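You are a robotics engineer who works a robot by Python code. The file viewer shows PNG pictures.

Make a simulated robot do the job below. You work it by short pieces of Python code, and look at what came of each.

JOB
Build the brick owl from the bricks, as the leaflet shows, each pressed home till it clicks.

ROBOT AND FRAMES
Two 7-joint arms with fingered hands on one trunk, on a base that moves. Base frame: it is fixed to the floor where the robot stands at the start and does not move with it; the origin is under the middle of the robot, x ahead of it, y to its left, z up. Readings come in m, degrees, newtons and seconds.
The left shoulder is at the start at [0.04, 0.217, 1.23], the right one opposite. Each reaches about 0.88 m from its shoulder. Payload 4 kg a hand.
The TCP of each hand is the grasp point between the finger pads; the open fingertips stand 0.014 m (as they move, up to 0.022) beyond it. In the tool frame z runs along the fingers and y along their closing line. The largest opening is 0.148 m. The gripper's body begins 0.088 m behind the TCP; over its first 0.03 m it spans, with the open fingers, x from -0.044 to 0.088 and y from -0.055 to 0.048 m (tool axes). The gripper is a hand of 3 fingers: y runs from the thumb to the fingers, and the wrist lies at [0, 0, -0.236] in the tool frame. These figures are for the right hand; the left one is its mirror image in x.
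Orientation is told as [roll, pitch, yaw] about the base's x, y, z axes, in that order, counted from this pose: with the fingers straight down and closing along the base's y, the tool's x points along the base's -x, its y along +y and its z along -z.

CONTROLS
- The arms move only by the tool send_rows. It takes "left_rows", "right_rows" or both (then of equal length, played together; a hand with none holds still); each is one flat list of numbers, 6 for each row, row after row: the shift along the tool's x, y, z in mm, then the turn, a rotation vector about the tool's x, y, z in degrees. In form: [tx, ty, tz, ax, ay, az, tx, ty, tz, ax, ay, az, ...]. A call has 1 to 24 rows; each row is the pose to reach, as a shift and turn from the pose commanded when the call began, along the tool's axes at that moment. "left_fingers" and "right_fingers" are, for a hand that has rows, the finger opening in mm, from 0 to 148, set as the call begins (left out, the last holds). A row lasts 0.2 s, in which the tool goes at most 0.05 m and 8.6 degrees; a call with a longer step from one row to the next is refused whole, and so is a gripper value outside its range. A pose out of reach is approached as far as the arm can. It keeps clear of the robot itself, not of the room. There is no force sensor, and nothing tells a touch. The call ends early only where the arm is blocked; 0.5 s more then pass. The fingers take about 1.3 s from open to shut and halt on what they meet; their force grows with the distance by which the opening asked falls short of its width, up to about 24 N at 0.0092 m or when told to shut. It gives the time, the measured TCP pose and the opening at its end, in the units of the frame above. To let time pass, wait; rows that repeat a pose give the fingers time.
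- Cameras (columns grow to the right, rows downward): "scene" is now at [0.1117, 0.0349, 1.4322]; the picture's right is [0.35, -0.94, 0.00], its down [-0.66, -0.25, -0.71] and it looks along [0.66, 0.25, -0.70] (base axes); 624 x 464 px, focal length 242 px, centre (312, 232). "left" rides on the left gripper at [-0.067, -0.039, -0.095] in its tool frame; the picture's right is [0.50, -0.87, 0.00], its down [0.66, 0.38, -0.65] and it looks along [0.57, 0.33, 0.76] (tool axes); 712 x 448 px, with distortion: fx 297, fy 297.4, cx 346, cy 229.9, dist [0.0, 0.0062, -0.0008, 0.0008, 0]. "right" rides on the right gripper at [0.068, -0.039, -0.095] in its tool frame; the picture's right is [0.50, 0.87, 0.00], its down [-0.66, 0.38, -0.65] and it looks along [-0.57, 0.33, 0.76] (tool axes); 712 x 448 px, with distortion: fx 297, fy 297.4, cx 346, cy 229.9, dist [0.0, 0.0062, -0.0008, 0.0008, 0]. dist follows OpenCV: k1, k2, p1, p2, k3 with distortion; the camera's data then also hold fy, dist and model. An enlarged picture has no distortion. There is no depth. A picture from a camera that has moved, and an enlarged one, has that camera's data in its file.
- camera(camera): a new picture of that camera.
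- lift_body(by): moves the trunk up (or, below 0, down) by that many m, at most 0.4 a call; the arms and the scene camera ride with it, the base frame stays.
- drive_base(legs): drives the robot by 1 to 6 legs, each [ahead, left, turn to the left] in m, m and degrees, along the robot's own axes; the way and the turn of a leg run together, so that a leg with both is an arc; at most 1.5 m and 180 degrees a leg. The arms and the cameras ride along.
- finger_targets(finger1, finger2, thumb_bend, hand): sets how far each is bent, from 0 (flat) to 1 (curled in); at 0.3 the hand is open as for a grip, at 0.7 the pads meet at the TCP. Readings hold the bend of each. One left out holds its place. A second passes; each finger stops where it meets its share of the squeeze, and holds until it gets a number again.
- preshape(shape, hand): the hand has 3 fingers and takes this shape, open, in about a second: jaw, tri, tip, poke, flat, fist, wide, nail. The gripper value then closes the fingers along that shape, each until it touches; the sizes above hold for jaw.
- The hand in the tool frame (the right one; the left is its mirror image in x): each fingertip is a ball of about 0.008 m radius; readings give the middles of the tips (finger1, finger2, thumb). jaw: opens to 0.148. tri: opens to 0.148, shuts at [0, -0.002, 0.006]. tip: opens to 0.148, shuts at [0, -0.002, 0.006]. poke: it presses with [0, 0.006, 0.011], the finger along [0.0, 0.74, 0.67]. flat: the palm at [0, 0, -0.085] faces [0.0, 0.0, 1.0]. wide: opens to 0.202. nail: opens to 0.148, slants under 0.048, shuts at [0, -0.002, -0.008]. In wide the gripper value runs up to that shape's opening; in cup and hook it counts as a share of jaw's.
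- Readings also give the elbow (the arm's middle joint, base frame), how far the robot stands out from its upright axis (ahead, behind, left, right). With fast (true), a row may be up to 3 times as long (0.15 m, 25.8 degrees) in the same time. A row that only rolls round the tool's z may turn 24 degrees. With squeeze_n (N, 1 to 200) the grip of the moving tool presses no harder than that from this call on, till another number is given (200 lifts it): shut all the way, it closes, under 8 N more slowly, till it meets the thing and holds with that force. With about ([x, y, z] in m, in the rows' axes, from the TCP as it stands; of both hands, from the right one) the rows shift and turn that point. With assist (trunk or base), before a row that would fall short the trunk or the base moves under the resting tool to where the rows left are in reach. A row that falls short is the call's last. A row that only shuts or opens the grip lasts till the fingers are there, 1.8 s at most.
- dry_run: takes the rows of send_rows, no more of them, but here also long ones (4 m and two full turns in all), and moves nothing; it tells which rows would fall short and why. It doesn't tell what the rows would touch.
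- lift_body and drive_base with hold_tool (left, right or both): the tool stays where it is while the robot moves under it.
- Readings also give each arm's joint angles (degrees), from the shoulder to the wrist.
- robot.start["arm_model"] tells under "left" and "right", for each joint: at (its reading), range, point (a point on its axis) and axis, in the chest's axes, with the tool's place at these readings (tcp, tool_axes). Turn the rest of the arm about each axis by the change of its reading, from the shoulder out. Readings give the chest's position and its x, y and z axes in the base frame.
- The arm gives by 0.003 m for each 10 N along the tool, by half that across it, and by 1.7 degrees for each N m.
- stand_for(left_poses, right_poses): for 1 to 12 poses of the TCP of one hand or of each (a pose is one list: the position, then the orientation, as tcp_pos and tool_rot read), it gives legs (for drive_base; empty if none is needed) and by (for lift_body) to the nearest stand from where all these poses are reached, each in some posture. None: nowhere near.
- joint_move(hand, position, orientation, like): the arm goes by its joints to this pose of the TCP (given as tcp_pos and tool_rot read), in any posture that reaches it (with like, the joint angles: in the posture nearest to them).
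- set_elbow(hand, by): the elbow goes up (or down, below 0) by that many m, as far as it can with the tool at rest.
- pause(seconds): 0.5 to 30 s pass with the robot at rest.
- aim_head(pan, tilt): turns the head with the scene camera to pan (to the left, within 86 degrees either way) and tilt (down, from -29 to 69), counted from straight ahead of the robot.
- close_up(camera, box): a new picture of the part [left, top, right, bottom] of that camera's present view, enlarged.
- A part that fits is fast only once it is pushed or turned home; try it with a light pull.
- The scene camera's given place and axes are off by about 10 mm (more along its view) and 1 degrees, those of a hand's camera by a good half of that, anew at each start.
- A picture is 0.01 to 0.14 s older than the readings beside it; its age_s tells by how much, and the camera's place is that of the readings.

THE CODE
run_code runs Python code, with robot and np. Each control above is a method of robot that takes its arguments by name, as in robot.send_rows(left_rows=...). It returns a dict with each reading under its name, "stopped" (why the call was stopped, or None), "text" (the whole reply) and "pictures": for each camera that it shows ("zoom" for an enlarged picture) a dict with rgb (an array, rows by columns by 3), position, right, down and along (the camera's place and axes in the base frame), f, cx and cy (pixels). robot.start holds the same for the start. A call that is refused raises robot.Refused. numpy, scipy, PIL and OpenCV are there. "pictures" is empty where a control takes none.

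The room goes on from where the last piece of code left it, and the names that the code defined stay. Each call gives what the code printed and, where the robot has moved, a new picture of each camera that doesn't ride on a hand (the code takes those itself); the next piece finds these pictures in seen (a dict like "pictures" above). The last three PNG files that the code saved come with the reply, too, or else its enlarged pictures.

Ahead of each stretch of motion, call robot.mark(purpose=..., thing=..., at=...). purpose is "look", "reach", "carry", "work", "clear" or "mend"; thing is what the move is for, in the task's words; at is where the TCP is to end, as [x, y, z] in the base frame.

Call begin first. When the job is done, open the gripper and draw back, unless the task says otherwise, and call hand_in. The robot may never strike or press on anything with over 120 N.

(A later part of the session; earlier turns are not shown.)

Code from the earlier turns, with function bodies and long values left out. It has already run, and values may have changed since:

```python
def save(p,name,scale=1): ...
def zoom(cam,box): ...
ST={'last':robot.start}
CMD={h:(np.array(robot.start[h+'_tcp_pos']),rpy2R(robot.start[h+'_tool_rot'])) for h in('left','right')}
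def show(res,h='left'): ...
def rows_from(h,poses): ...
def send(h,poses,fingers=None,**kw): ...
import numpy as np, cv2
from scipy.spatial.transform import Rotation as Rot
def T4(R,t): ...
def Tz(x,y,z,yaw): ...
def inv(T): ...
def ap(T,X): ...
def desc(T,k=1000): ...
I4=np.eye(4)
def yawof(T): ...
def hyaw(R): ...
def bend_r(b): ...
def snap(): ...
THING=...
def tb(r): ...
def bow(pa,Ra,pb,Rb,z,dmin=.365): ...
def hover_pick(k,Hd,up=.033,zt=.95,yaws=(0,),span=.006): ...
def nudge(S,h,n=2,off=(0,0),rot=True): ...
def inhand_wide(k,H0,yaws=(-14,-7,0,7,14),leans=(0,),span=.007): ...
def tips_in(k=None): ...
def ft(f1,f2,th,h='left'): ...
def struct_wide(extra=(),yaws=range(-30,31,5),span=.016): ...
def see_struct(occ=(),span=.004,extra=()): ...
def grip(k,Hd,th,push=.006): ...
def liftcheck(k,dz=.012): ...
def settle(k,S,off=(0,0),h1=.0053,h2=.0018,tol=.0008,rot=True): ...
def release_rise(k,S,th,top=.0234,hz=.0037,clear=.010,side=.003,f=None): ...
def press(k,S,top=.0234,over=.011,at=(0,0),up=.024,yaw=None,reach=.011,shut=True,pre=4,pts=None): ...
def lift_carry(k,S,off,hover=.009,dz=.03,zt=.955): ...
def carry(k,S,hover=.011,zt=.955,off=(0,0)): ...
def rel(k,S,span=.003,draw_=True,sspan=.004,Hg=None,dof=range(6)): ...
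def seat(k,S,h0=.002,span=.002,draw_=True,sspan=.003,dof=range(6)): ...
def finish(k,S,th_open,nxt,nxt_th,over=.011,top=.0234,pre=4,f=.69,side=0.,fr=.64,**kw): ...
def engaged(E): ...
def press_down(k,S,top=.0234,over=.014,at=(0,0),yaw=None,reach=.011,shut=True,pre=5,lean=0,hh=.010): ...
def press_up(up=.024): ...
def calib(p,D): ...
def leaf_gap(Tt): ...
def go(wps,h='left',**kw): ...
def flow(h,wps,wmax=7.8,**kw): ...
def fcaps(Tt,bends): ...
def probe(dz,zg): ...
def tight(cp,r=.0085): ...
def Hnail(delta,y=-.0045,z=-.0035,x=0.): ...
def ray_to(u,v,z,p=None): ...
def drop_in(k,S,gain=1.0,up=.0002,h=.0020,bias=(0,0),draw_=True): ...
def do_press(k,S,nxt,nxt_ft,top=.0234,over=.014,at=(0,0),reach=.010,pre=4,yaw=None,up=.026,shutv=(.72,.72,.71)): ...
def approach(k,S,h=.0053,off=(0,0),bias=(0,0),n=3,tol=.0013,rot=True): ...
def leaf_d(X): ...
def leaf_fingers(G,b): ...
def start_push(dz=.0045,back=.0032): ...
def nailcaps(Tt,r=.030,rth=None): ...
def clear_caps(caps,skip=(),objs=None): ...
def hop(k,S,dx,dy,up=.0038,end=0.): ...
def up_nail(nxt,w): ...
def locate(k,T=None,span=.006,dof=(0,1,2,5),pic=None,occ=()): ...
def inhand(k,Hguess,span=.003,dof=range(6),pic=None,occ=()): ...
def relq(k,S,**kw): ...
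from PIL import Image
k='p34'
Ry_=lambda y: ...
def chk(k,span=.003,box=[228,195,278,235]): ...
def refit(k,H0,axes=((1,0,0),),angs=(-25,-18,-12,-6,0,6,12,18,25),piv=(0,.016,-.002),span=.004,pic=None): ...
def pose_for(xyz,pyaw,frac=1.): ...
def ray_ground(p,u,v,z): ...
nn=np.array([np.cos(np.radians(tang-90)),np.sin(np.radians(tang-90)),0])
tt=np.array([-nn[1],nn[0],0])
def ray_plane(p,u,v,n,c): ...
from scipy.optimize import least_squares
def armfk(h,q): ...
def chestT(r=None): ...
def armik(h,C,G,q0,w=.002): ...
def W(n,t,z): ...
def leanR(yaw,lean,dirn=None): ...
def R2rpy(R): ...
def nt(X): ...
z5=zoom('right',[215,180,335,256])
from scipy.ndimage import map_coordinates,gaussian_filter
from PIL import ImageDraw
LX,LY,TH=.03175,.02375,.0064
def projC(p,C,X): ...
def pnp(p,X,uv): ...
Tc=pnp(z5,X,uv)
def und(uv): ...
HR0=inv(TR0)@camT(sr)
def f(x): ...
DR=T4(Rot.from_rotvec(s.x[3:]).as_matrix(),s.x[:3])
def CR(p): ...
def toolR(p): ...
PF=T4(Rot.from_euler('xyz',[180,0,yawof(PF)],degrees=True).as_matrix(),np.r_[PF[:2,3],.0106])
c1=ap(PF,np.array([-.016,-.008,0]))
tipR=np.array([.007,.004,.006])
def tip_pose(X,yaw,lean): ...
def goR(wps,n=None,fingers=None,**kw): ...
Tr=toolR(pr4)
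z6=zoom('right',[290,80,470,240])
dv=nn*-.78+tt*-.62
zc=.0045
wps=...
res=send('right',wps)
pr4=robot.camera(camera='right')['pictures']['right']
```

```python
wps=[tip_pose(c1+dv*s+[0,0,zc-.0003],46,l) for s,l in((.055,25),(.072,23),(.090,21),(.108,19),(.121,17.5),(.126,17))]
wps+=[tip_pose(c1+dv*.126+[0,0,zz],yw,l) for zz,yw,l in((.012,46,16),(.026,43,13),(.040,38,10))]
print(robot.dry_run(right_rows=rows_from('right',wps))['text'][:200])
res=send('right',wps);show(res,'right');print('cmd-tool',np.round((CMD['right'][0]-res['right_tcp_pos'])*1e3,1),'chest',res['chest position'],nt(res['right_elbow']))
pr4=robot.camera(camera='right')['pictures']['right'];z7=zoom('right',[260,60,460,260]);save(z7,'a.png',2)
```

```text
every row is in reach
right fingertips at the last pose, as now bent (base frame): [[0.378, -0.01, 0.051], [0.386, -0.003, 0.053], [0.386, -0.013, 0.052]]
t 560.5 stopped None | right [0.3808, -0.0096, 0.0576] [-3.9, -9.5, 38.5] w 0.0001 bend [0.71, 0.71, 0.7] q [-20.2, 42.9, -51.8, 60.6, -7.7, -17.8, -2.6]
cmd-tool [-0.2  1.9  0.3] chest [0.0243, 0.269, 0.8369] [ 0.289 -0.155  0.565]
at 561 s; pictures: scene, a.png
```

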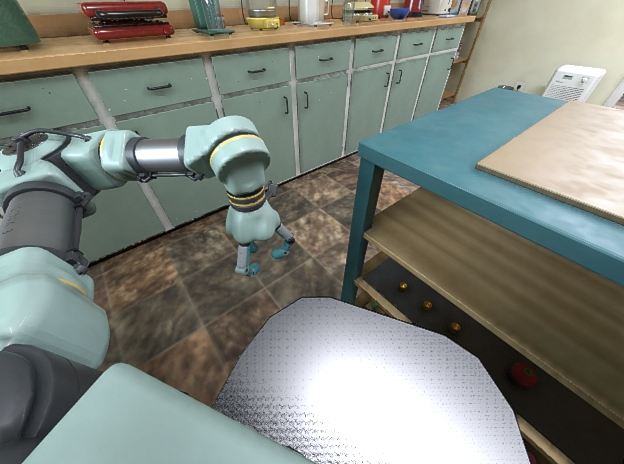

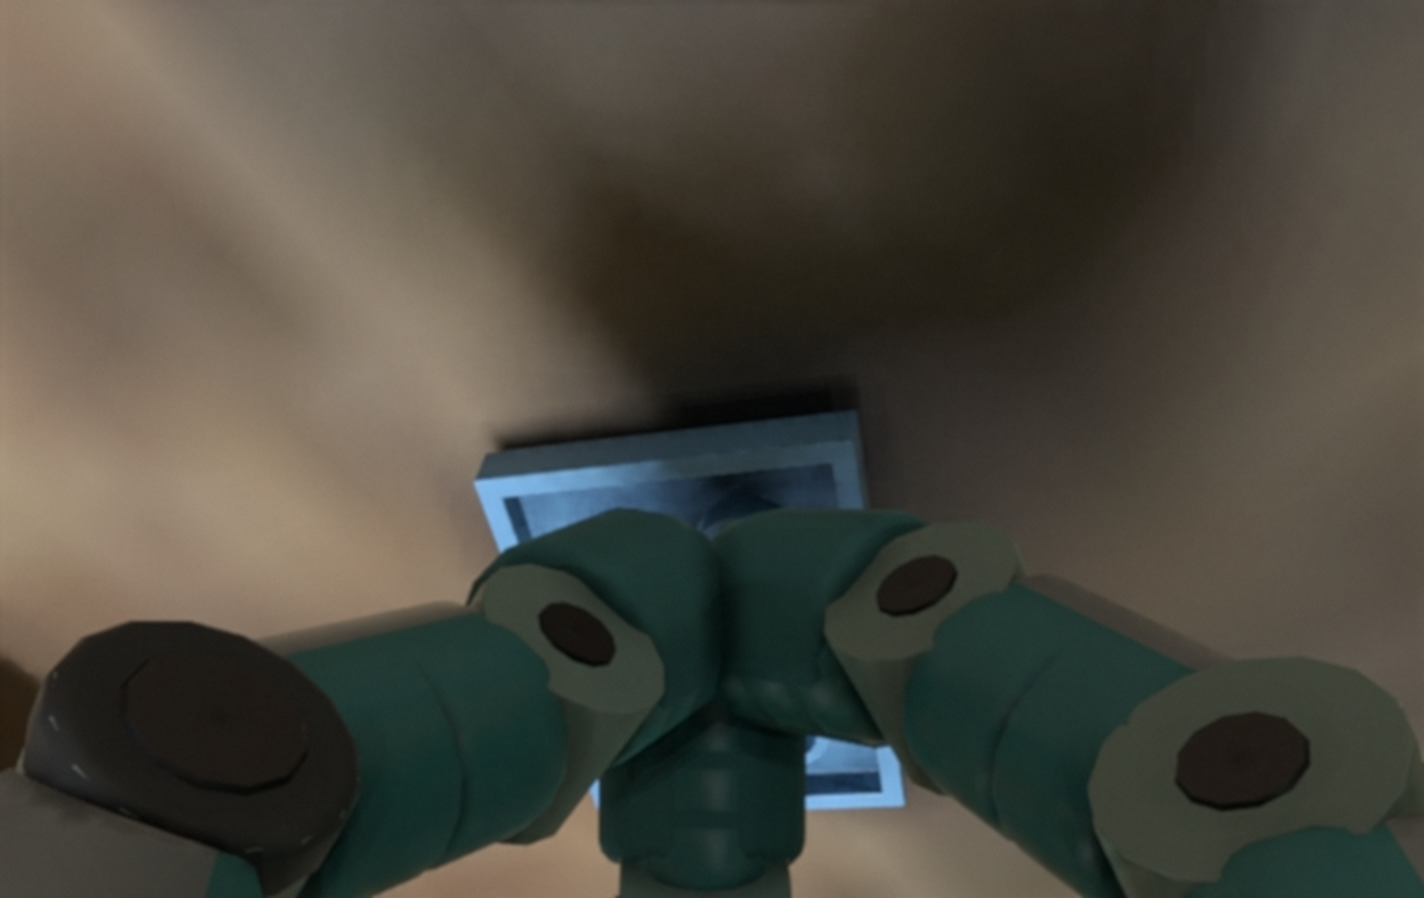

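```python
def on_plate(p,T,u,v,z=0.):
    d=np.array([(u-p['cx'])/p['f'],(v-p['cy'])/p['f'],1.]);Ti=inv(T);o=Ti[:3,3];d=Ti[:3,:3]@d;return o+d*(z-o[2])/d[2]
print([np.round(on_plate(z5,Tc,u/2-.25,v/2-.25)*1e3,1).tolist() for u,v in((388,241),(877,262),(1011,754),(685,355),(837,390),(705,362),(817,383))])
def under_model(wall=.0028,ro=.0065,ri=.0049,step=.0015):
    X=[];Tn=[];K=[]
    def seg(a,b,kind):
        a=np.array(a);b=np.array(b);L=np.linalg.norm(b-a);n=max(2,int(L/step))
        for s in (np.arange(n)+.5)/n: X.append(a+(b-a)*s);Tn.append((b-a)/L);K.append(kind)
    for (lx,ly,z,kd) in((LX,LY,0,0),(LX-wall,LY-wall,0,0),(LX,LY,TH,1)):
        c=[(-lx,-ly,z),(lx,-ly,z),(lx,ly,z),(-lx,ly,z)]
        for i in range(4): seg(c[i],c[(i+1)%4],kd)
    for cx_ in(-.016,0,.016):
        for cy_ in(-.008,.008):
            for r in(ro,ri):
                for a in np.linspace(0,2*np.pi,20,endpoint=False): X.append([cx_+r*np.cos(a),cy_+r*np.sin(a),0]);Tn.append([-np.sin(a),np.cos(a),0]);K.append(0)
    return np.array(X),np.array(Tn),np.array(K)
UM=under_model()
def fit_under(p,Tc_,rngs=(.0012,.0008,.0006,.0004,.0004),name='a.png',mask=True):
    rgb=p['rgb'].astype(np.float32);im=gaussian_filter(np.sqrt(rgb/255+.02)*255,(1,1,0));X,Tn,K=UM;Hh,Ww=im.shape[:2]
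    blue=gaussian_filter(((rgb[...,2]>rgb[...,1]*1.12)&(rgb[...,2]>rgb[...,0]*1.2)).astype(np.float32),2)
    for rg in rngs:
        o=inv(Tc_)[:3,3];nrm=np.cross(Tn,[0,0,1]);vis=(K==0)|(((o-X)*nrm).sum(1)>0)
        uv=projC(p,I4,ap(Tc_,X));t=projC(p,I4,ap(Tc_,X+Tn*1e-4))-uv;t/=np.linalg.norm(t,axis=1)[:,None];N=np.stack([-t[:,1],t[:,0]],1)
        R=rg*p['f']/Tc_[2,3];vis&=(uv[:,0]>R+2)&(uv[:,0]<Ww-R-3)&(uv[:,1]>R+2)&(uv[:,1]<Hh-R-3)
        ss=np.arange(-R,R+.01,.25);P=uv[:,None]+N[:,None]*ss[None,:,None]
        smp=lambda A,P: map_coordinates(A,[P[...,1],P[...,0]],order=1,mode='nearest')
        if mask: vis&=smp(blue,P).max(1)>.5
        g=np.sqrt(sum((smp(im[...,c],P+N[:,None]*.7)-smp(im[...,c],P-N[:,None]*.7))**2 for c in range(3)))*(1-.3*(ss/R)**2)
        j=g.argmax(1);ok=vis&(j>0)&(j<len(ss)-1)&(g.max(1)>2);tg=uv+N*ss[j][:,None]
        def f(x):
            D=T4(Rot.from_rotvec(x[3:]).as_matrix(),x[:3]);return ((projC(p,I4,ap(Tc_@D,X[ok]))-tg[ok])*N[ok]).sum(1)
        s=least_squares(f,np.zeros(6),loss='cauchy',f_scale=max(.5,R*.15),x_scale=[.001]*3+[.02]*3);Tc_=Tc_@T4(Rot.from_rotvec(s.x[3:]).as_matrix(),s.x[:3])
    inl=(np.abs(s.fun)<1.).sum()/max(1,vis.sum())
    if name:
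        I=Image.fromarray(p['rgb']).resize((Ww*2,Hh*2),Image.LANCZOS);dr=ImageDraw.Draw(I)
        for (u,v),w in zip(projC(p,I4,ap(Tc_,X)),vis):
            if w: dr.ellipse([u*2-1,v*2-1,u*2+2,v*2+2],fill=(255,0,0))
        I.save(name)
    return Tc_,round(float(inl),2),int(vis.sum())
T5,inl,n_=fit_under(z5,Tc,name='b.png');print(desc(CR(z5)@T5),inl,n_)
cc=np.array([(CR(z7)@T4(np.eye(3),[0,0,0]))[:3,3]])[0]
def rayR(p,u,v,z):
    C_=CR(p);d=C_[:3,:3]@np.array([(u-p['cx'])/p['f'],(v-p['cy'])/p['f'],1.]);return C_[:3,3]+d*(z-C_[2,3])/d[2]
a_,b_,c_=[rayR(z7,u/2,v/2,.0106) for u,v in((476,481),(857,440),(904,806))];print(np.linalg.norm(a_-b_),np.linalg.norm(c_-b_))
PF=T4(Rot.from_euler('xyz',[180,0,np.degrees(np.arctan2(*(c_-b_)[1::-1]))],degrees=True).as_matrix(),(a_+c_)/2);print(desc(PF),nt(PF[:3,3]))
T7,inl,n_=fit_under(z7,inv(CR(z7))@PF);print(desc(CR(z7)@T7),inl,n_)
```

```text
[[-28.9, 21.0, 0.0], [-29.0, -21.0, 0.0], [28.7, -21.0, 0.0], [-18.0, -1.9, 0.0], [-15.0, -14.4, 0.0], [-17.4, -3.4, -0.0], [-15.6, -12.8, 0.0]]
xyz [456.65 106.76  11.99] rpy [-179.91    0.13   81.44] 0.93 505
0.04831115078075901 0.06451106942352423
xyz [400.36  26.42  10.6 ] rpy [180.   0.  81.] [ 0.393 -0.083  0.011]
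xyz [399.65  24.25  12.91] rpy [-179.92    0.17   81.22] 0.97 150
at 561 s; pictures: b.png, a.png
```

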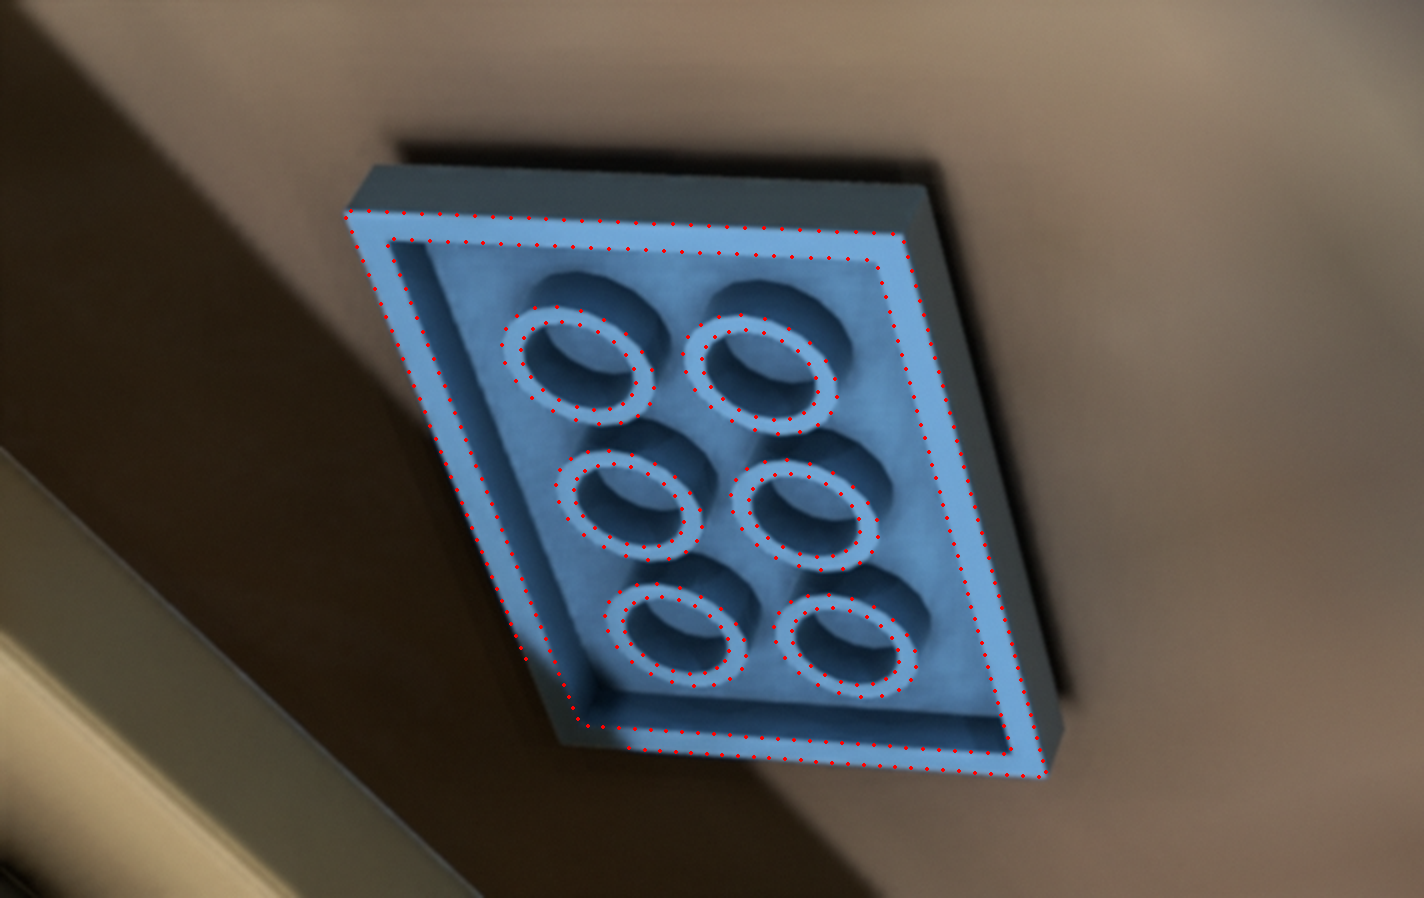

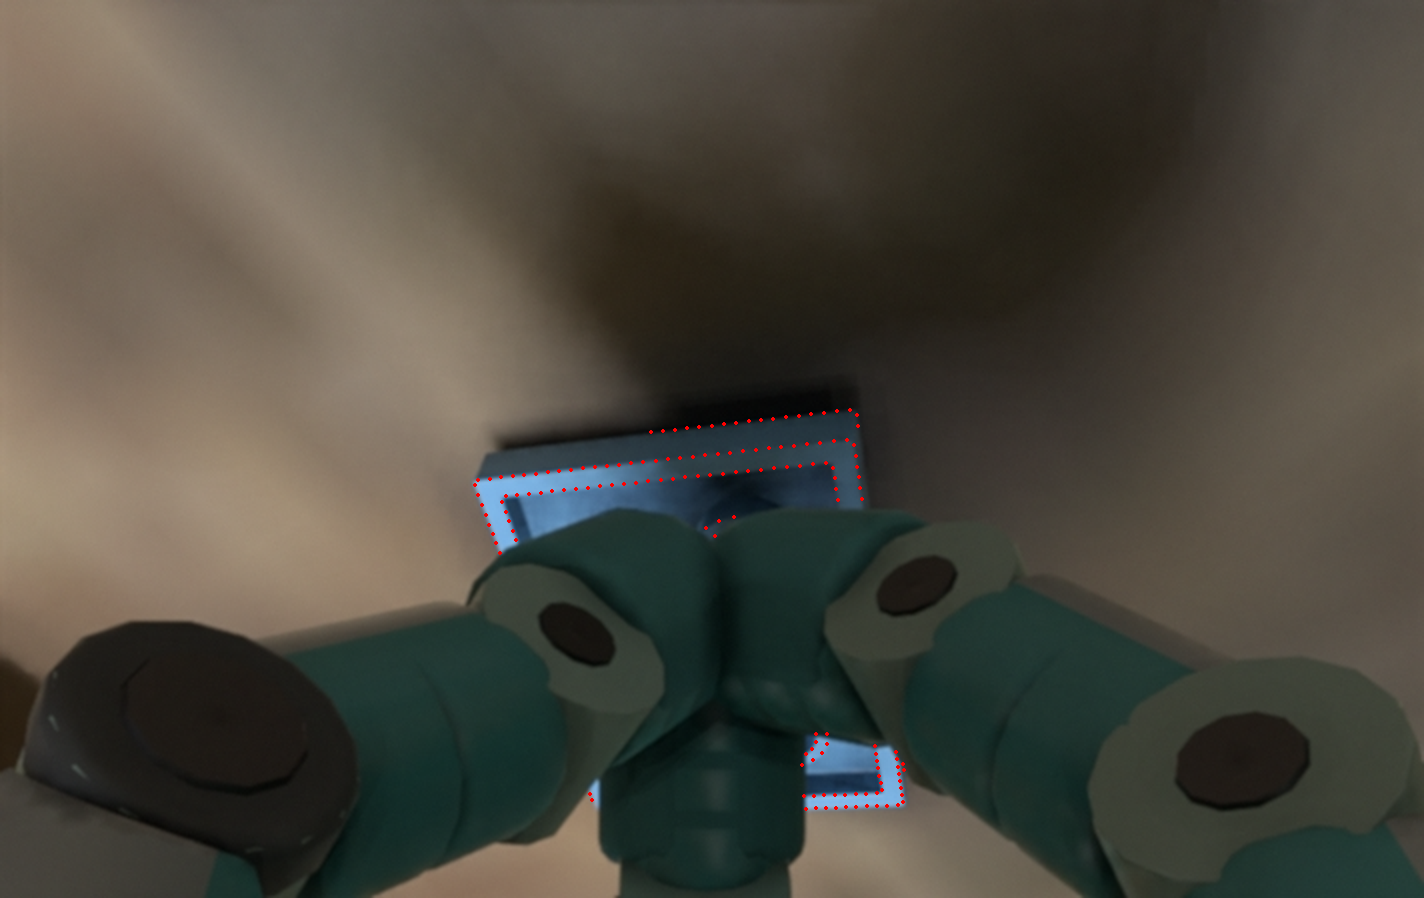

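```python
def plane_of(p,uv):
    C_=CR(p);d=[C_[:3,:3]@np.array([(u/2-p['cx'])/p['f'],(v/2-p['cy'])/p['f'],1.]) for u,v in uv];n_=np.cross(*d);n_/=np.linalg.norm(n_);return n_,n_@C_[:3,3]
for e5,e6 in((((0,447),(483,897)),((0,283),(228,575))),(((0,628),(300,897)),((0,497),(97,612)))):
    (n1,c1_),(n2,c2_)=plane_of(z5,e5),plane_of(z6,e6);print('shelf edge',nt(np.linalg.solve(np.stack([n1,n2,tt]),[c1_,c2_,-.03])))
print([(b,round(bend_r(b)*1e3,1)) for b in(.28,.3,.33,.35,.37,.4,.42,.45,.47,.65,.66,.675,.69)])
PF=CR(z7)@T7;PF=T4(Rot.from_euler('xyz',[180,0,yawof(PF)],degrees=True).as_matrix(),PF[:3,3])
# piece in right tool: underside toward the palm, long axis along tool y
HRd=T4(Rot.from_euler('z',90,degrees=True).as_matrix(),[0,-.0045-LX,.006-.003])
G=PF@inv(HRd);print(desc(G),hyaw(G[:3,:3]),nt(G[:3,3]))
if abs(hyaw(G[:3,:3]))>90: HRd=HRd@Tz(0,0,0,180);G=PF@inv(HRd);print(desc(G),hyaw(G[:3,:3]),nt(G[:3,3]))
```

```text
shelf edge [ 0.486 -0.03   0.045]
shelf edge [ 0.487 -0.03   0.056]
[(0.28, 85.7), (0.3, 82.0), (0.33, 76.4), (0.35, 72.8), (0.37, 69.0), (0.4, 63.5), (0.42, 59.8), (0.45, 54.2), (0.47, 50.6), (0.65, 17.2), (0.66, 15.4), (0.675, 12.6), (0.69, 9.9)]
xyz [405.18  60.07  15.91] rpy [180.     0.   171.22] -8.784192656418501 [ 0.406 -0.052  0.016]
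at 561 s; pictures: none, as the robot has not moved
```

```python
robot.mark(purpose='mend',thing=THING[k],at=[float(x) for x in G[:3,3]])
ft(.675,.675,.29,h='right')
res=goR([(G[:3,3]+[0,0,.024],G[:3,:3])],vmax=.02)
def seeR(Hg,name='a.png',rngs=(.003,.002,.0012,.0008,.0005,.0004,.0004),world=None):
    b=robot.camera(camera='right')['pictures']['right'];Tw=world if world is not None else toolR(b)@Hg
    uv=projC(b,CR(b),ap(Tw,np.array([[sx*LX,sy*LY,0] for sx in(-1,1) for sy in(-1,1)])));lo=np.maximum(uv.min(0)-22,0);hi=np.minimum(uv.max(0)+22,[712,448])
    p=zoom('right',[*lo,*hi]);T,inl,n_=fit_under(p,inv(CR(p))@(world if world is not None else toolR(p)@Hg),rngs=rngs,name=name);H=HR0@DR@T
    print('plate in right tool',desc(H),inl,n_,'| tips in piece',np.round(ap(inv(H),np.array(ST['last']['right_fingertips']))*1e3,1).tolist());return H,p,inl
HRm,p,inl=seeR(None,world=PF);print(desc(toolR(p)@HRm))
```

```text
t 561.9 bend [0.67, 0.67, 0.33] tips [[11.7, 6.8, 5.3], [-12.5, 5.7, 6.1], [-0.2, -78.4, 7.0]] w 0.0705 
t 564.2 stopped None | right [0.4056, 0.0589, 0.0401] [0.1, -0.2, -8.7] w 0.0802 bend [0.67, 0.67, 0.31] q [-1.4, 42.1, -69.4, 54.5, 46.8, -21.1, 5.1]
tcp [ 0.406 -0.053  0.04 ] elbow [ 0.356 -0.103  0.545] chest z 0.8369 cmd-tool [-0.4  1.2 -0.2]
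plate in right tool xyz [  1.96 -33.77  25.76] rpy [ 0.44 -0.04 89.94] 0.85 496 | tips in piece [[40.6, -9.9, -20.4], [41.1, 13.8, -19.4], [-54.0, 2.3, -20.9]]
xyz [399.66  24.73  12.77] rpy [-179.64    0.04   81.33]
at 564 s; pictures: scene, a.png
```

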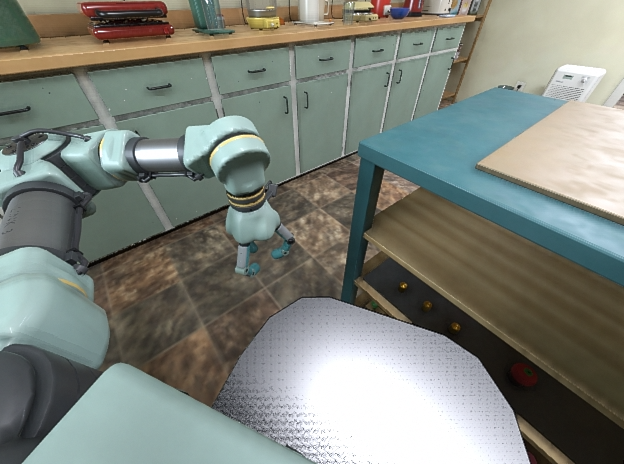

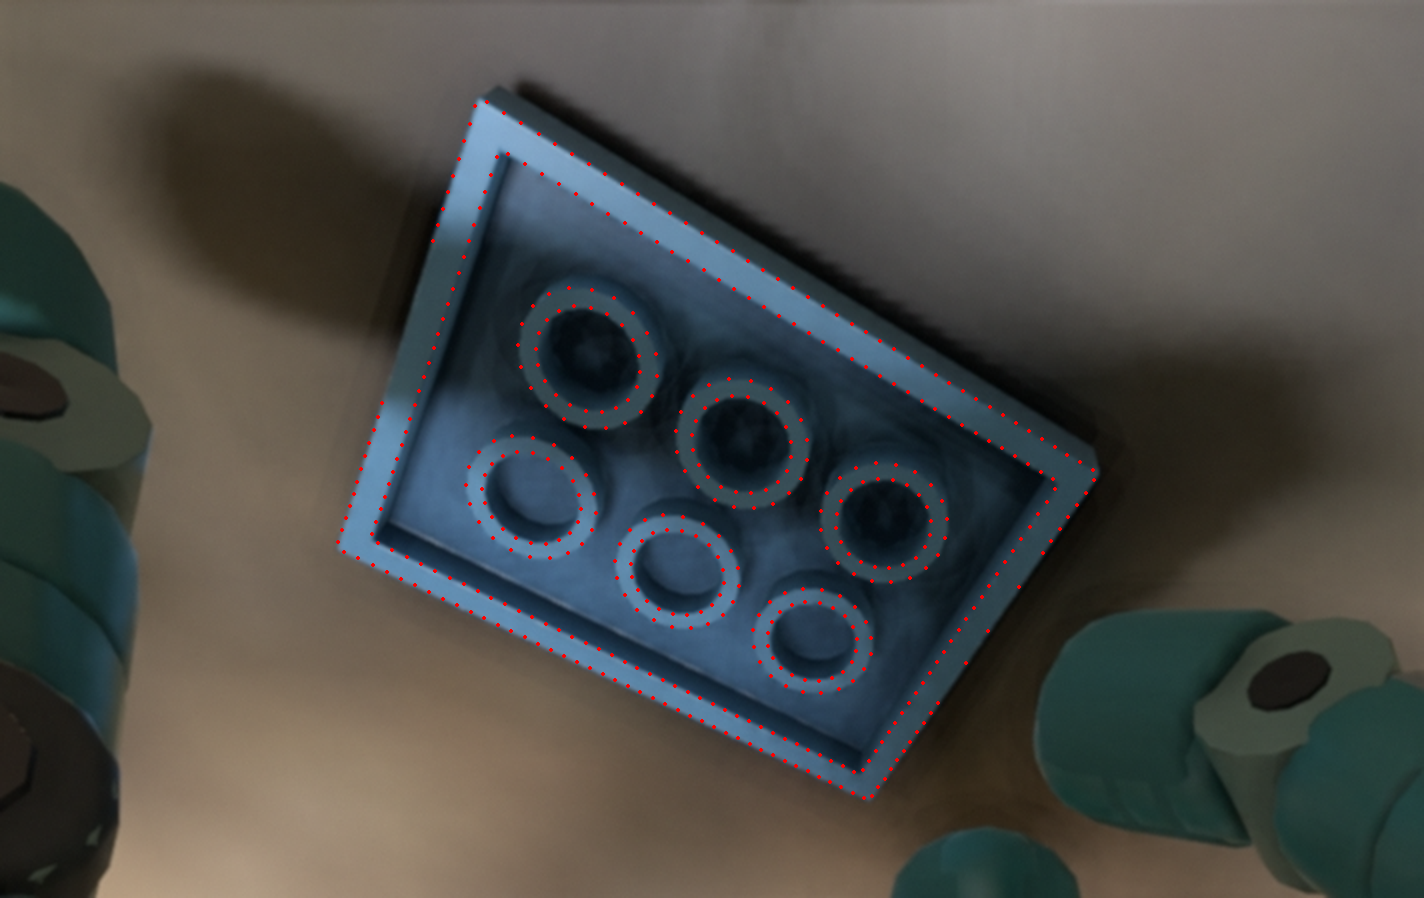

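```python
p0,Rc=CMD['right'];d=Rc@np.array([HRm[0,3],HRm[1,3]+.0358,0])
res=send('right',[(p0+d*.7-[0,0,.006],Rc),(p0+d-[0,0,.014],Rc),(p0+d-[0,0,.021],Rc),(p0+d-[0,0,.0245],Rc)]);show(res,'right');print('cmd-tool',np.round((CMD['right'][0]-res['right_tcp_pos'])*1e3,1),nt(res['right_elbow']))
HRm,p,inl=seeR(T4(HRm[:3,:3],[0,-.0358,.0025]));print(desc(toolR(p)@HRm))
```

```text
t 565.5 stopped None | right [0.4036, 0.0613, 0.0167] [0.0, 0.0, -8.7] w 0.0802 bend [0.67, 0.67, 0.31] q [3.4, 36.8, -79.1, 42.2, 59.7, -13.3, -6.1]
cmd-tool [-0.   1.1 -1.3] [ 0.361 -0.07   0.528]
plate in right tool xyz [ -0.8  -36.57   1.97] rpy [ 0.22 -0.14 89.93] 0.88 485 | tips in piece [[43.4, -12.4, 3.3], [42.8, 10.7, 4.4], [-51.2, -0.3, 3.0]]
xyz [400.12  25.04  12.5 ] rpy [-179.72    0.13   81.46]
at 566 s; pictures: scene, a.png
```

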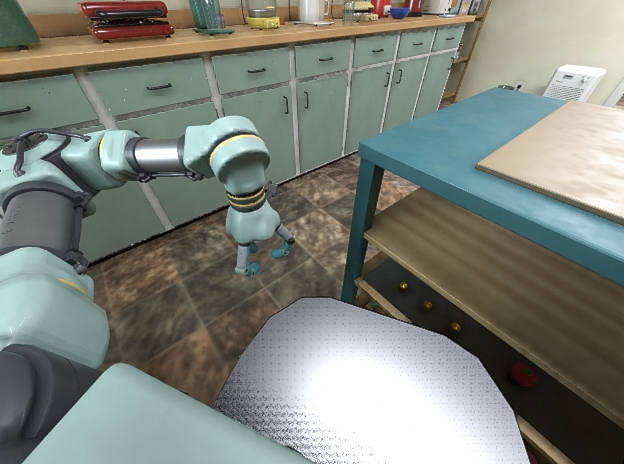

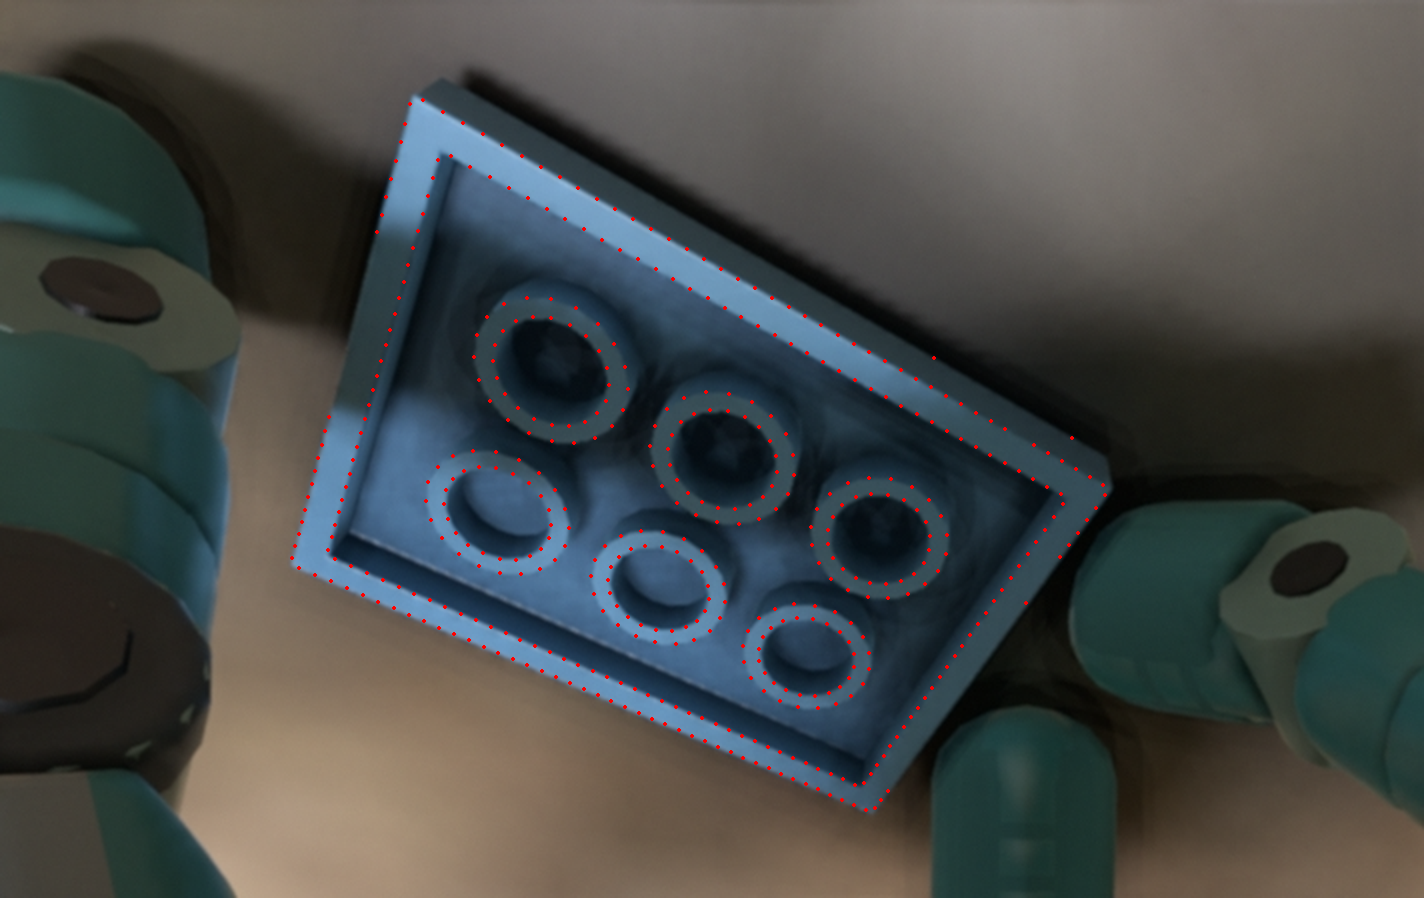

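```python
p0,Rc=CMD['right'];z0=HRm[2,3]
res=send('right',[(p0-[0,0,.002],Rc),(p0-[0,0,.0032],Rc)]);show(res,'right');print('cmd-tool',np.round((CMD['right'][0]-res['right_tcp_pos'])*1e3,1),res['chest position'])
HRm,p,inl=seeR(HRm);print(desc(toolR(p)@HRm),(HRm[2,3]-z0)*1e3)
snap();save(zoom('left',[570,105,650,165]),'b.png',1.5)
```

```text
t 566.5 stopped None | right [0.406, 0.0607, 0.0142] [0.1, 0.0, -8.7] w 0.0803 bend [0.67, 0.68, 0.31] q [4.2, 36.4, -81.3, 40.8, 63.2, -12.1, -8.5]
cmd-tool [-2.4  1.7 -2. ] [0.0249, 0.2695, 0.8372]
plate in right tool xyz [  0.34 -36.68   0.44] rpy [ 0.24 -0.15 89.82] 0.85 496 | tips in piece [[43.5, -11.2, 4.8], [43.6, 12.2, 4.8], [-51.1, 0.8, 4.5]]
xyz [399.78  24.66  13.15] rpy [-179.72    0.11   81.42] -1.5358237317891488
at 567 s; pictures: scene, a.png, b.png
```

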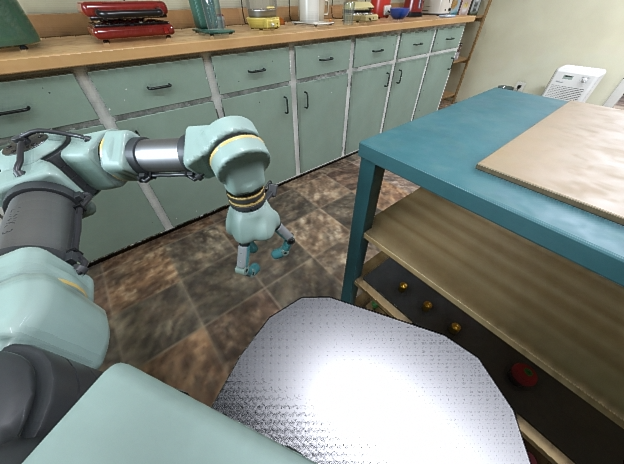

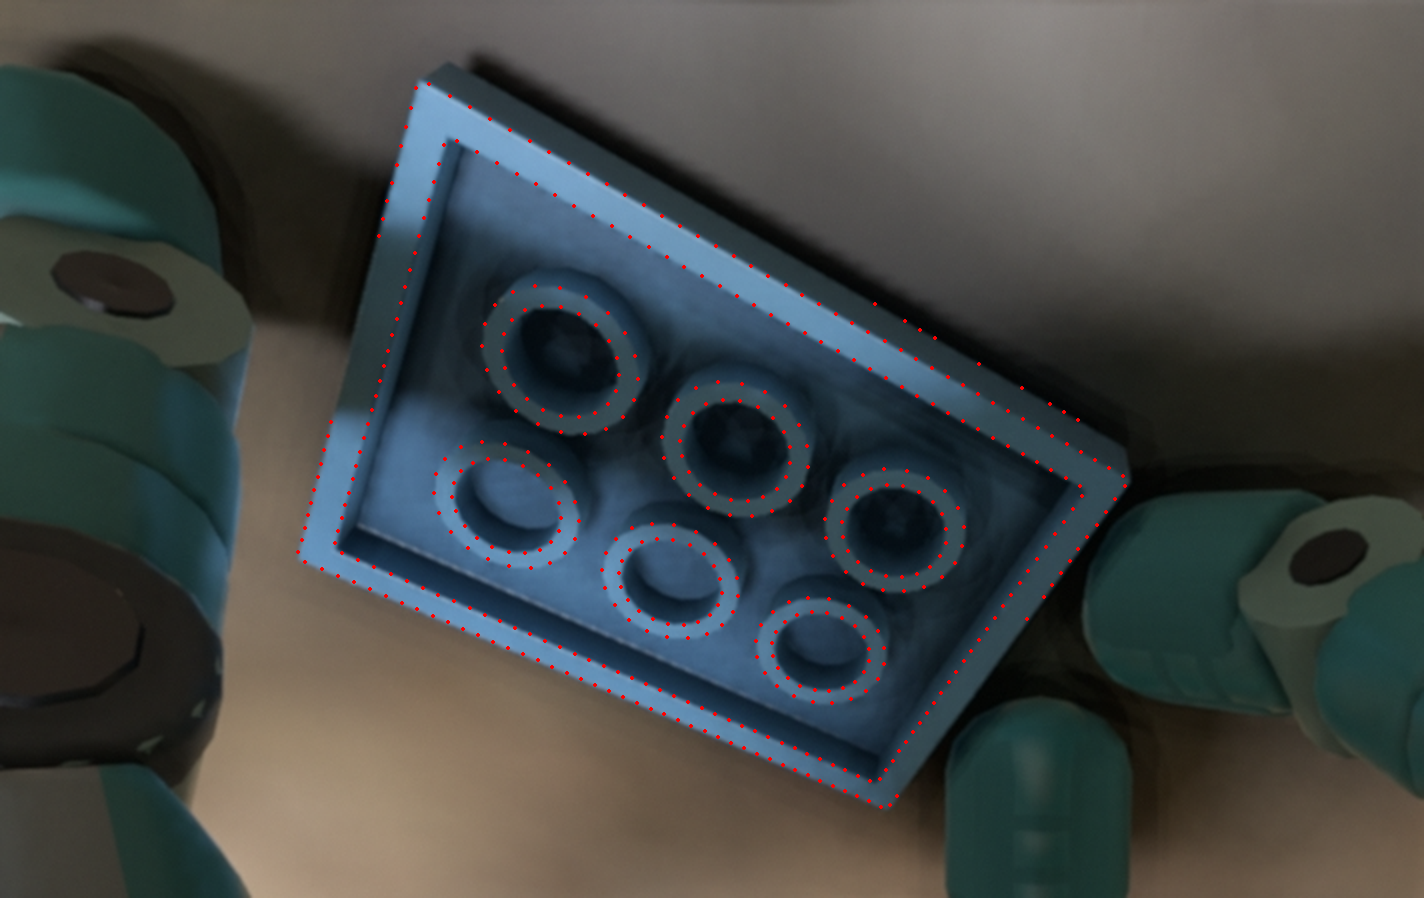

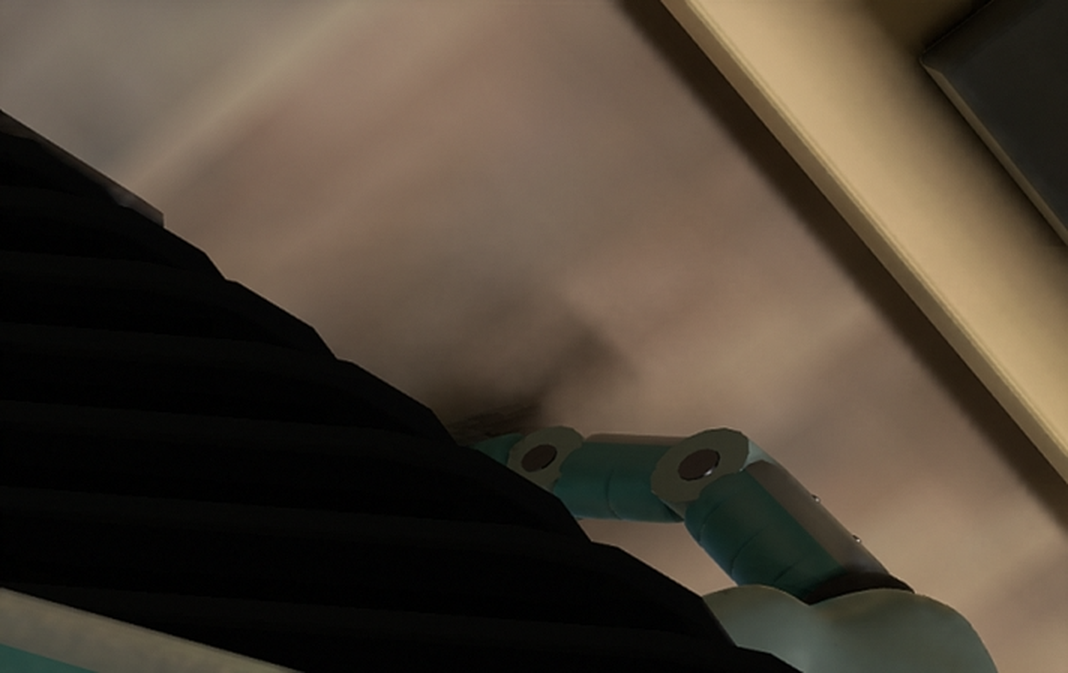

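```python
p0,Rc=CMD['right']
res=send('right',[(p0+[0,0,.002],Rc)],squeeze_n=7);show(res,'right')
ft(None,None,.39,h='right')
HRm,p,inl=seeR(T4(np.eye(3),[0,.004,.001])@HRm);print(desc(toolR(p)@HRm))
```

```text
t 567.4 stopped None | right [0.403, 0.0596, 0.0148] [0.0, 0.1, -8.6] w 0.0836 bend [0.67, 0.66, 0.29] q [3.9, 36.5, -80.6, 41.3, 62.0, -12.6, -7.7]
t 568.8 bend [0.67, 0.65, 0.34] tips [[11.7, 7.0, 5.8], [-15.9, 9.3, 4.9], [0.7, -81.8, 4.2]] w 0.0759 
plate in right tool xyz [  0.79 -35.57  -0.82] rpy [ 3.44  7.77 86.81] 0.52 437 | tips in piece [[41.8, -7.8, 12.9], [42.7, 19.8, 10.4], [-46.4, -2.6, -1.1]]
xyz [397.83  25.2   14.16] rpy [-176.47   -7.79   84.5 ]
at 569 s; pictures: scene, a.png
```

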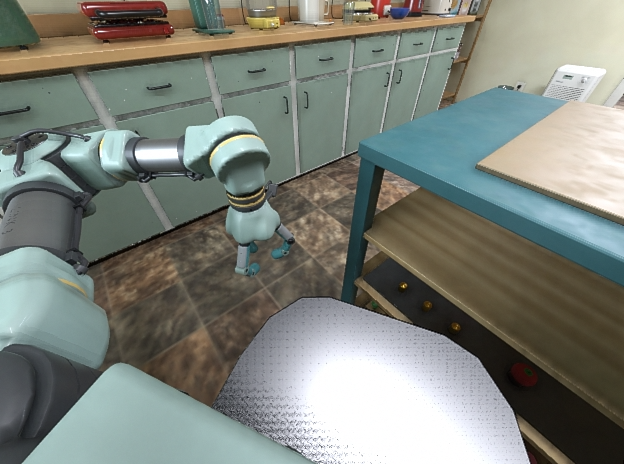

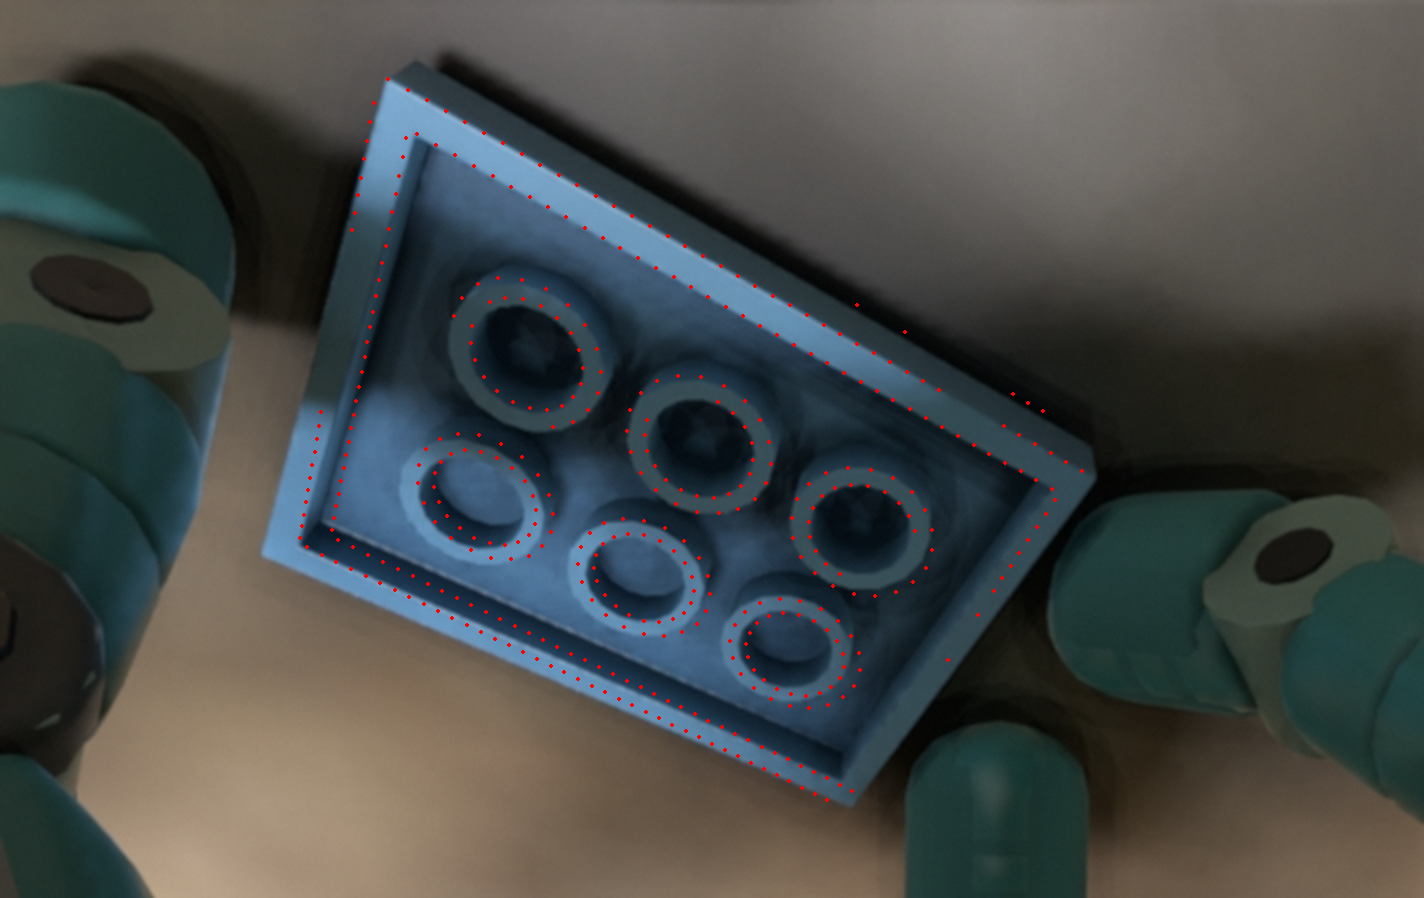

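```python
HRm,p,inl=seeR(T4(HRd[:3,:3],[0,-.0365,.001]))
p0,Rc=CMD['right']
res=send('right',[(p0+[0,0,.0018],Rc)]);show(res,'right');print(res['right_fingertips'])
HRm,p,inl=seeR(T4(np.eye(3),[0,0,.0012])@HRm)
```

```text
plate in right tool xyz [ -0.41 -35.74   0.61] rpy [ 0.13 -0.04 89.95] 0.89 485 | tips in piece [[42.8, -12.1, 5.2], [45.0, 15.5, 4.2], [-46.1, -1.1, 3.6]]
t 569.7 stopped None | right [0.4044, 0.0617, 0.0159] [0.0, 0.0, -8.7] w 0.0656 bend [0.67, 0.65, 0.38] q [3.4, 36.8, -79.3, 42.2, 60.0, -13.3, -6.2]
[[0.0114, 0.0091, 0.0062], [-0.0159, 0.0093, 0.0049], [-0.0001, -0.0711, 0.006]]
plate in right tool xyz [  0.28 -33.29   1.08] rpy [ 0.87 -0.14 90.15] 0.63 467 | tips in piece [[42.4, -11.2, 5.2], [42.6, 16.1, 3.5], [-37.8, 0.6, 5.0]]
at 570 s; pictures: scene, a.png
```

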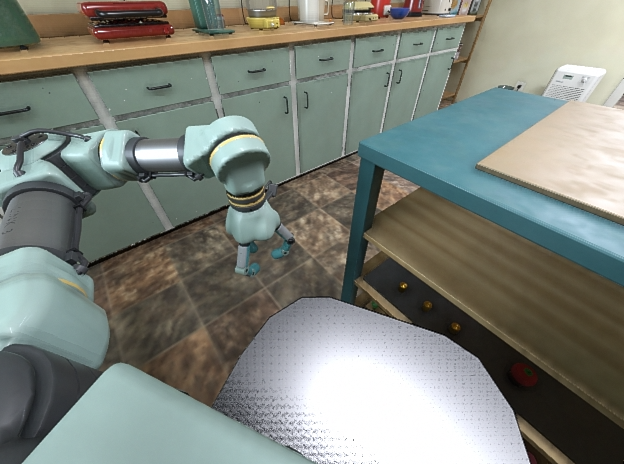

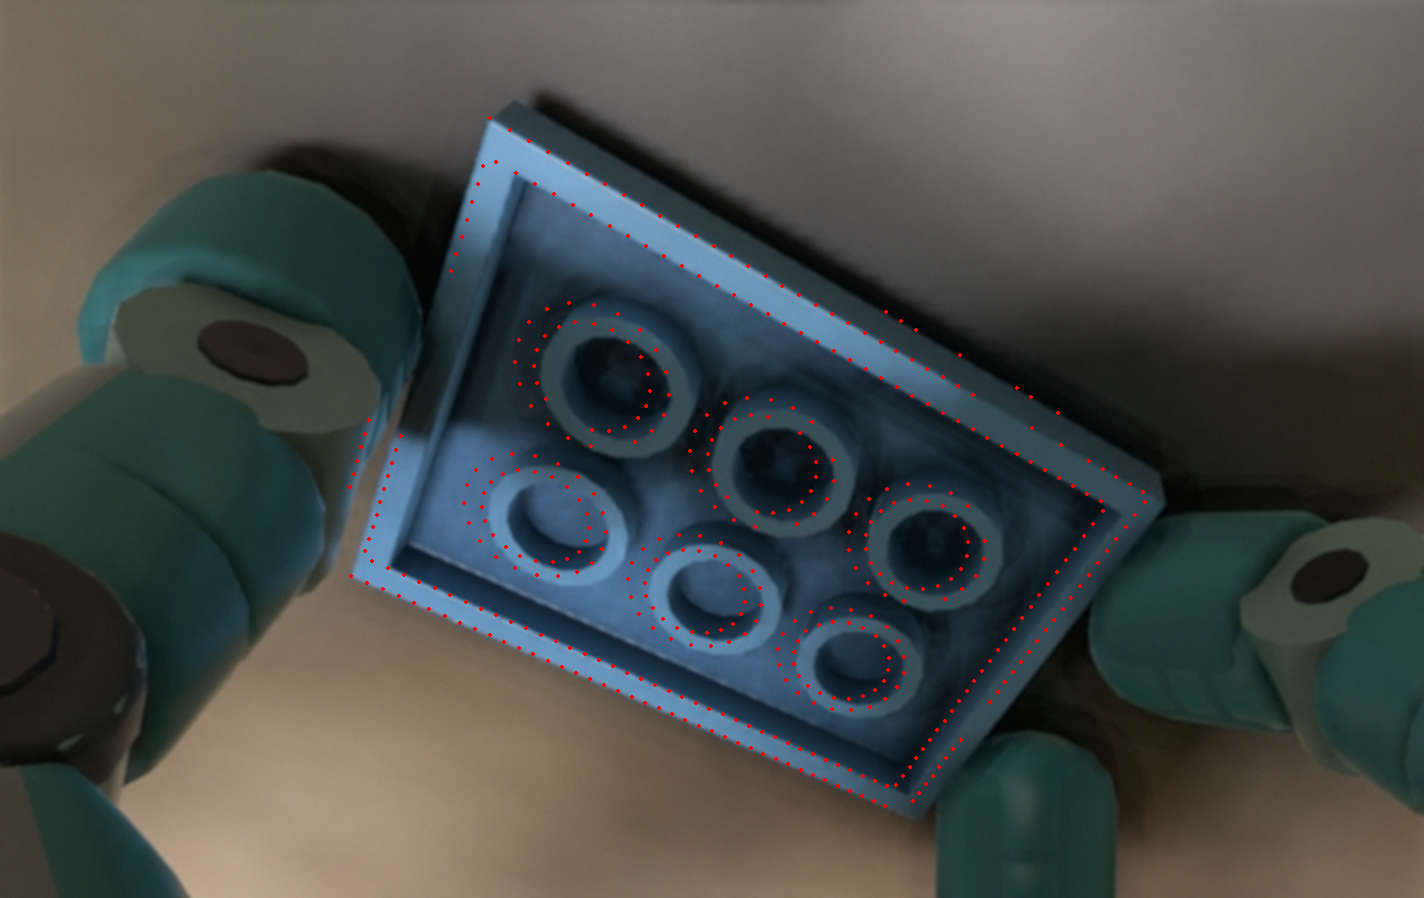

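```python
def seeR(Hg,name='a.png',starts=((0,0,0),(0,.002,0),(0,-.002,0),(.002,0,0),(-.002,0,0),(0,0,.002),(0,0,-.002))):
    b=robot.camera(camera='right')['pictures']['right'];Tw=toolR(b)@Hg
    uv=projC(b,CR(b),ap(Tw,np.array([[sx*LX,sy*LY,0] for sx in(-1,1) for sy in(-1,1)])));lo=np.maximum(uv.min(0)-24,0);hi=np.minimum(uv.max(0)+24,[712,448])
    p=zoom('right',[*lo,*hi]);Ct=inv(toolR(b))@CR(p);best=None
    for s_ in starts:
        T,inl,n_=fit_under(p,inv(Ct)@T4(np.eye(3),s_)@Hg,rngs=(.0014,.001,.0007,.0005,.0004,.0004),name=None)
        if best is None or inl>best[1]: best=(T,inl)
        if inl>.8: break
    T,inl,n_=fit_under(p,best[0],rngs=(.0004,),name=name);H=Ct@T
    print('plate in right tool',desc(H),inl,n_,'| tips in piece',np.round(ap(inv(H),np.array(ST['last']['right_fingertips']))*1e3,1).tolist());return H,p,inl
HRm,p,inl=seeR(T4(HRd[:3,:3],[0,-.0312,.0015]))
ft(None,None,.43,h='right')
HRm,p,inl=seeR(HRm)
```

```text
plate in right tool xyz [ -0.18 -29.8    1.86] rpy [ 0.2  -0.35 90.2 ] 0.88 489 | tips in piece [[38.9, -11.7, 4.2], [39.2, 15.6, 2.8], [-41.3, 0.1, 4.4]]
t 570.8 bend [0.65, 0.62, 0.43] tips [[10.2, 15.3, 6.1], [-17.6, 14.0, 5.3], [-0.7, -60.7, 5.8]] w 0.0617 
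plate in right tool xyz [ -1.62 -27.44   3.06] rpy [-1.15 -2.23 92.22] 0.66 441 | tips in piece [[42.3, -13.5, 1.1], [42.1, 14.3, 0.9], [-33.1, 0.3, 4.0]]
at 571 s; pictures: scene, a.png
```

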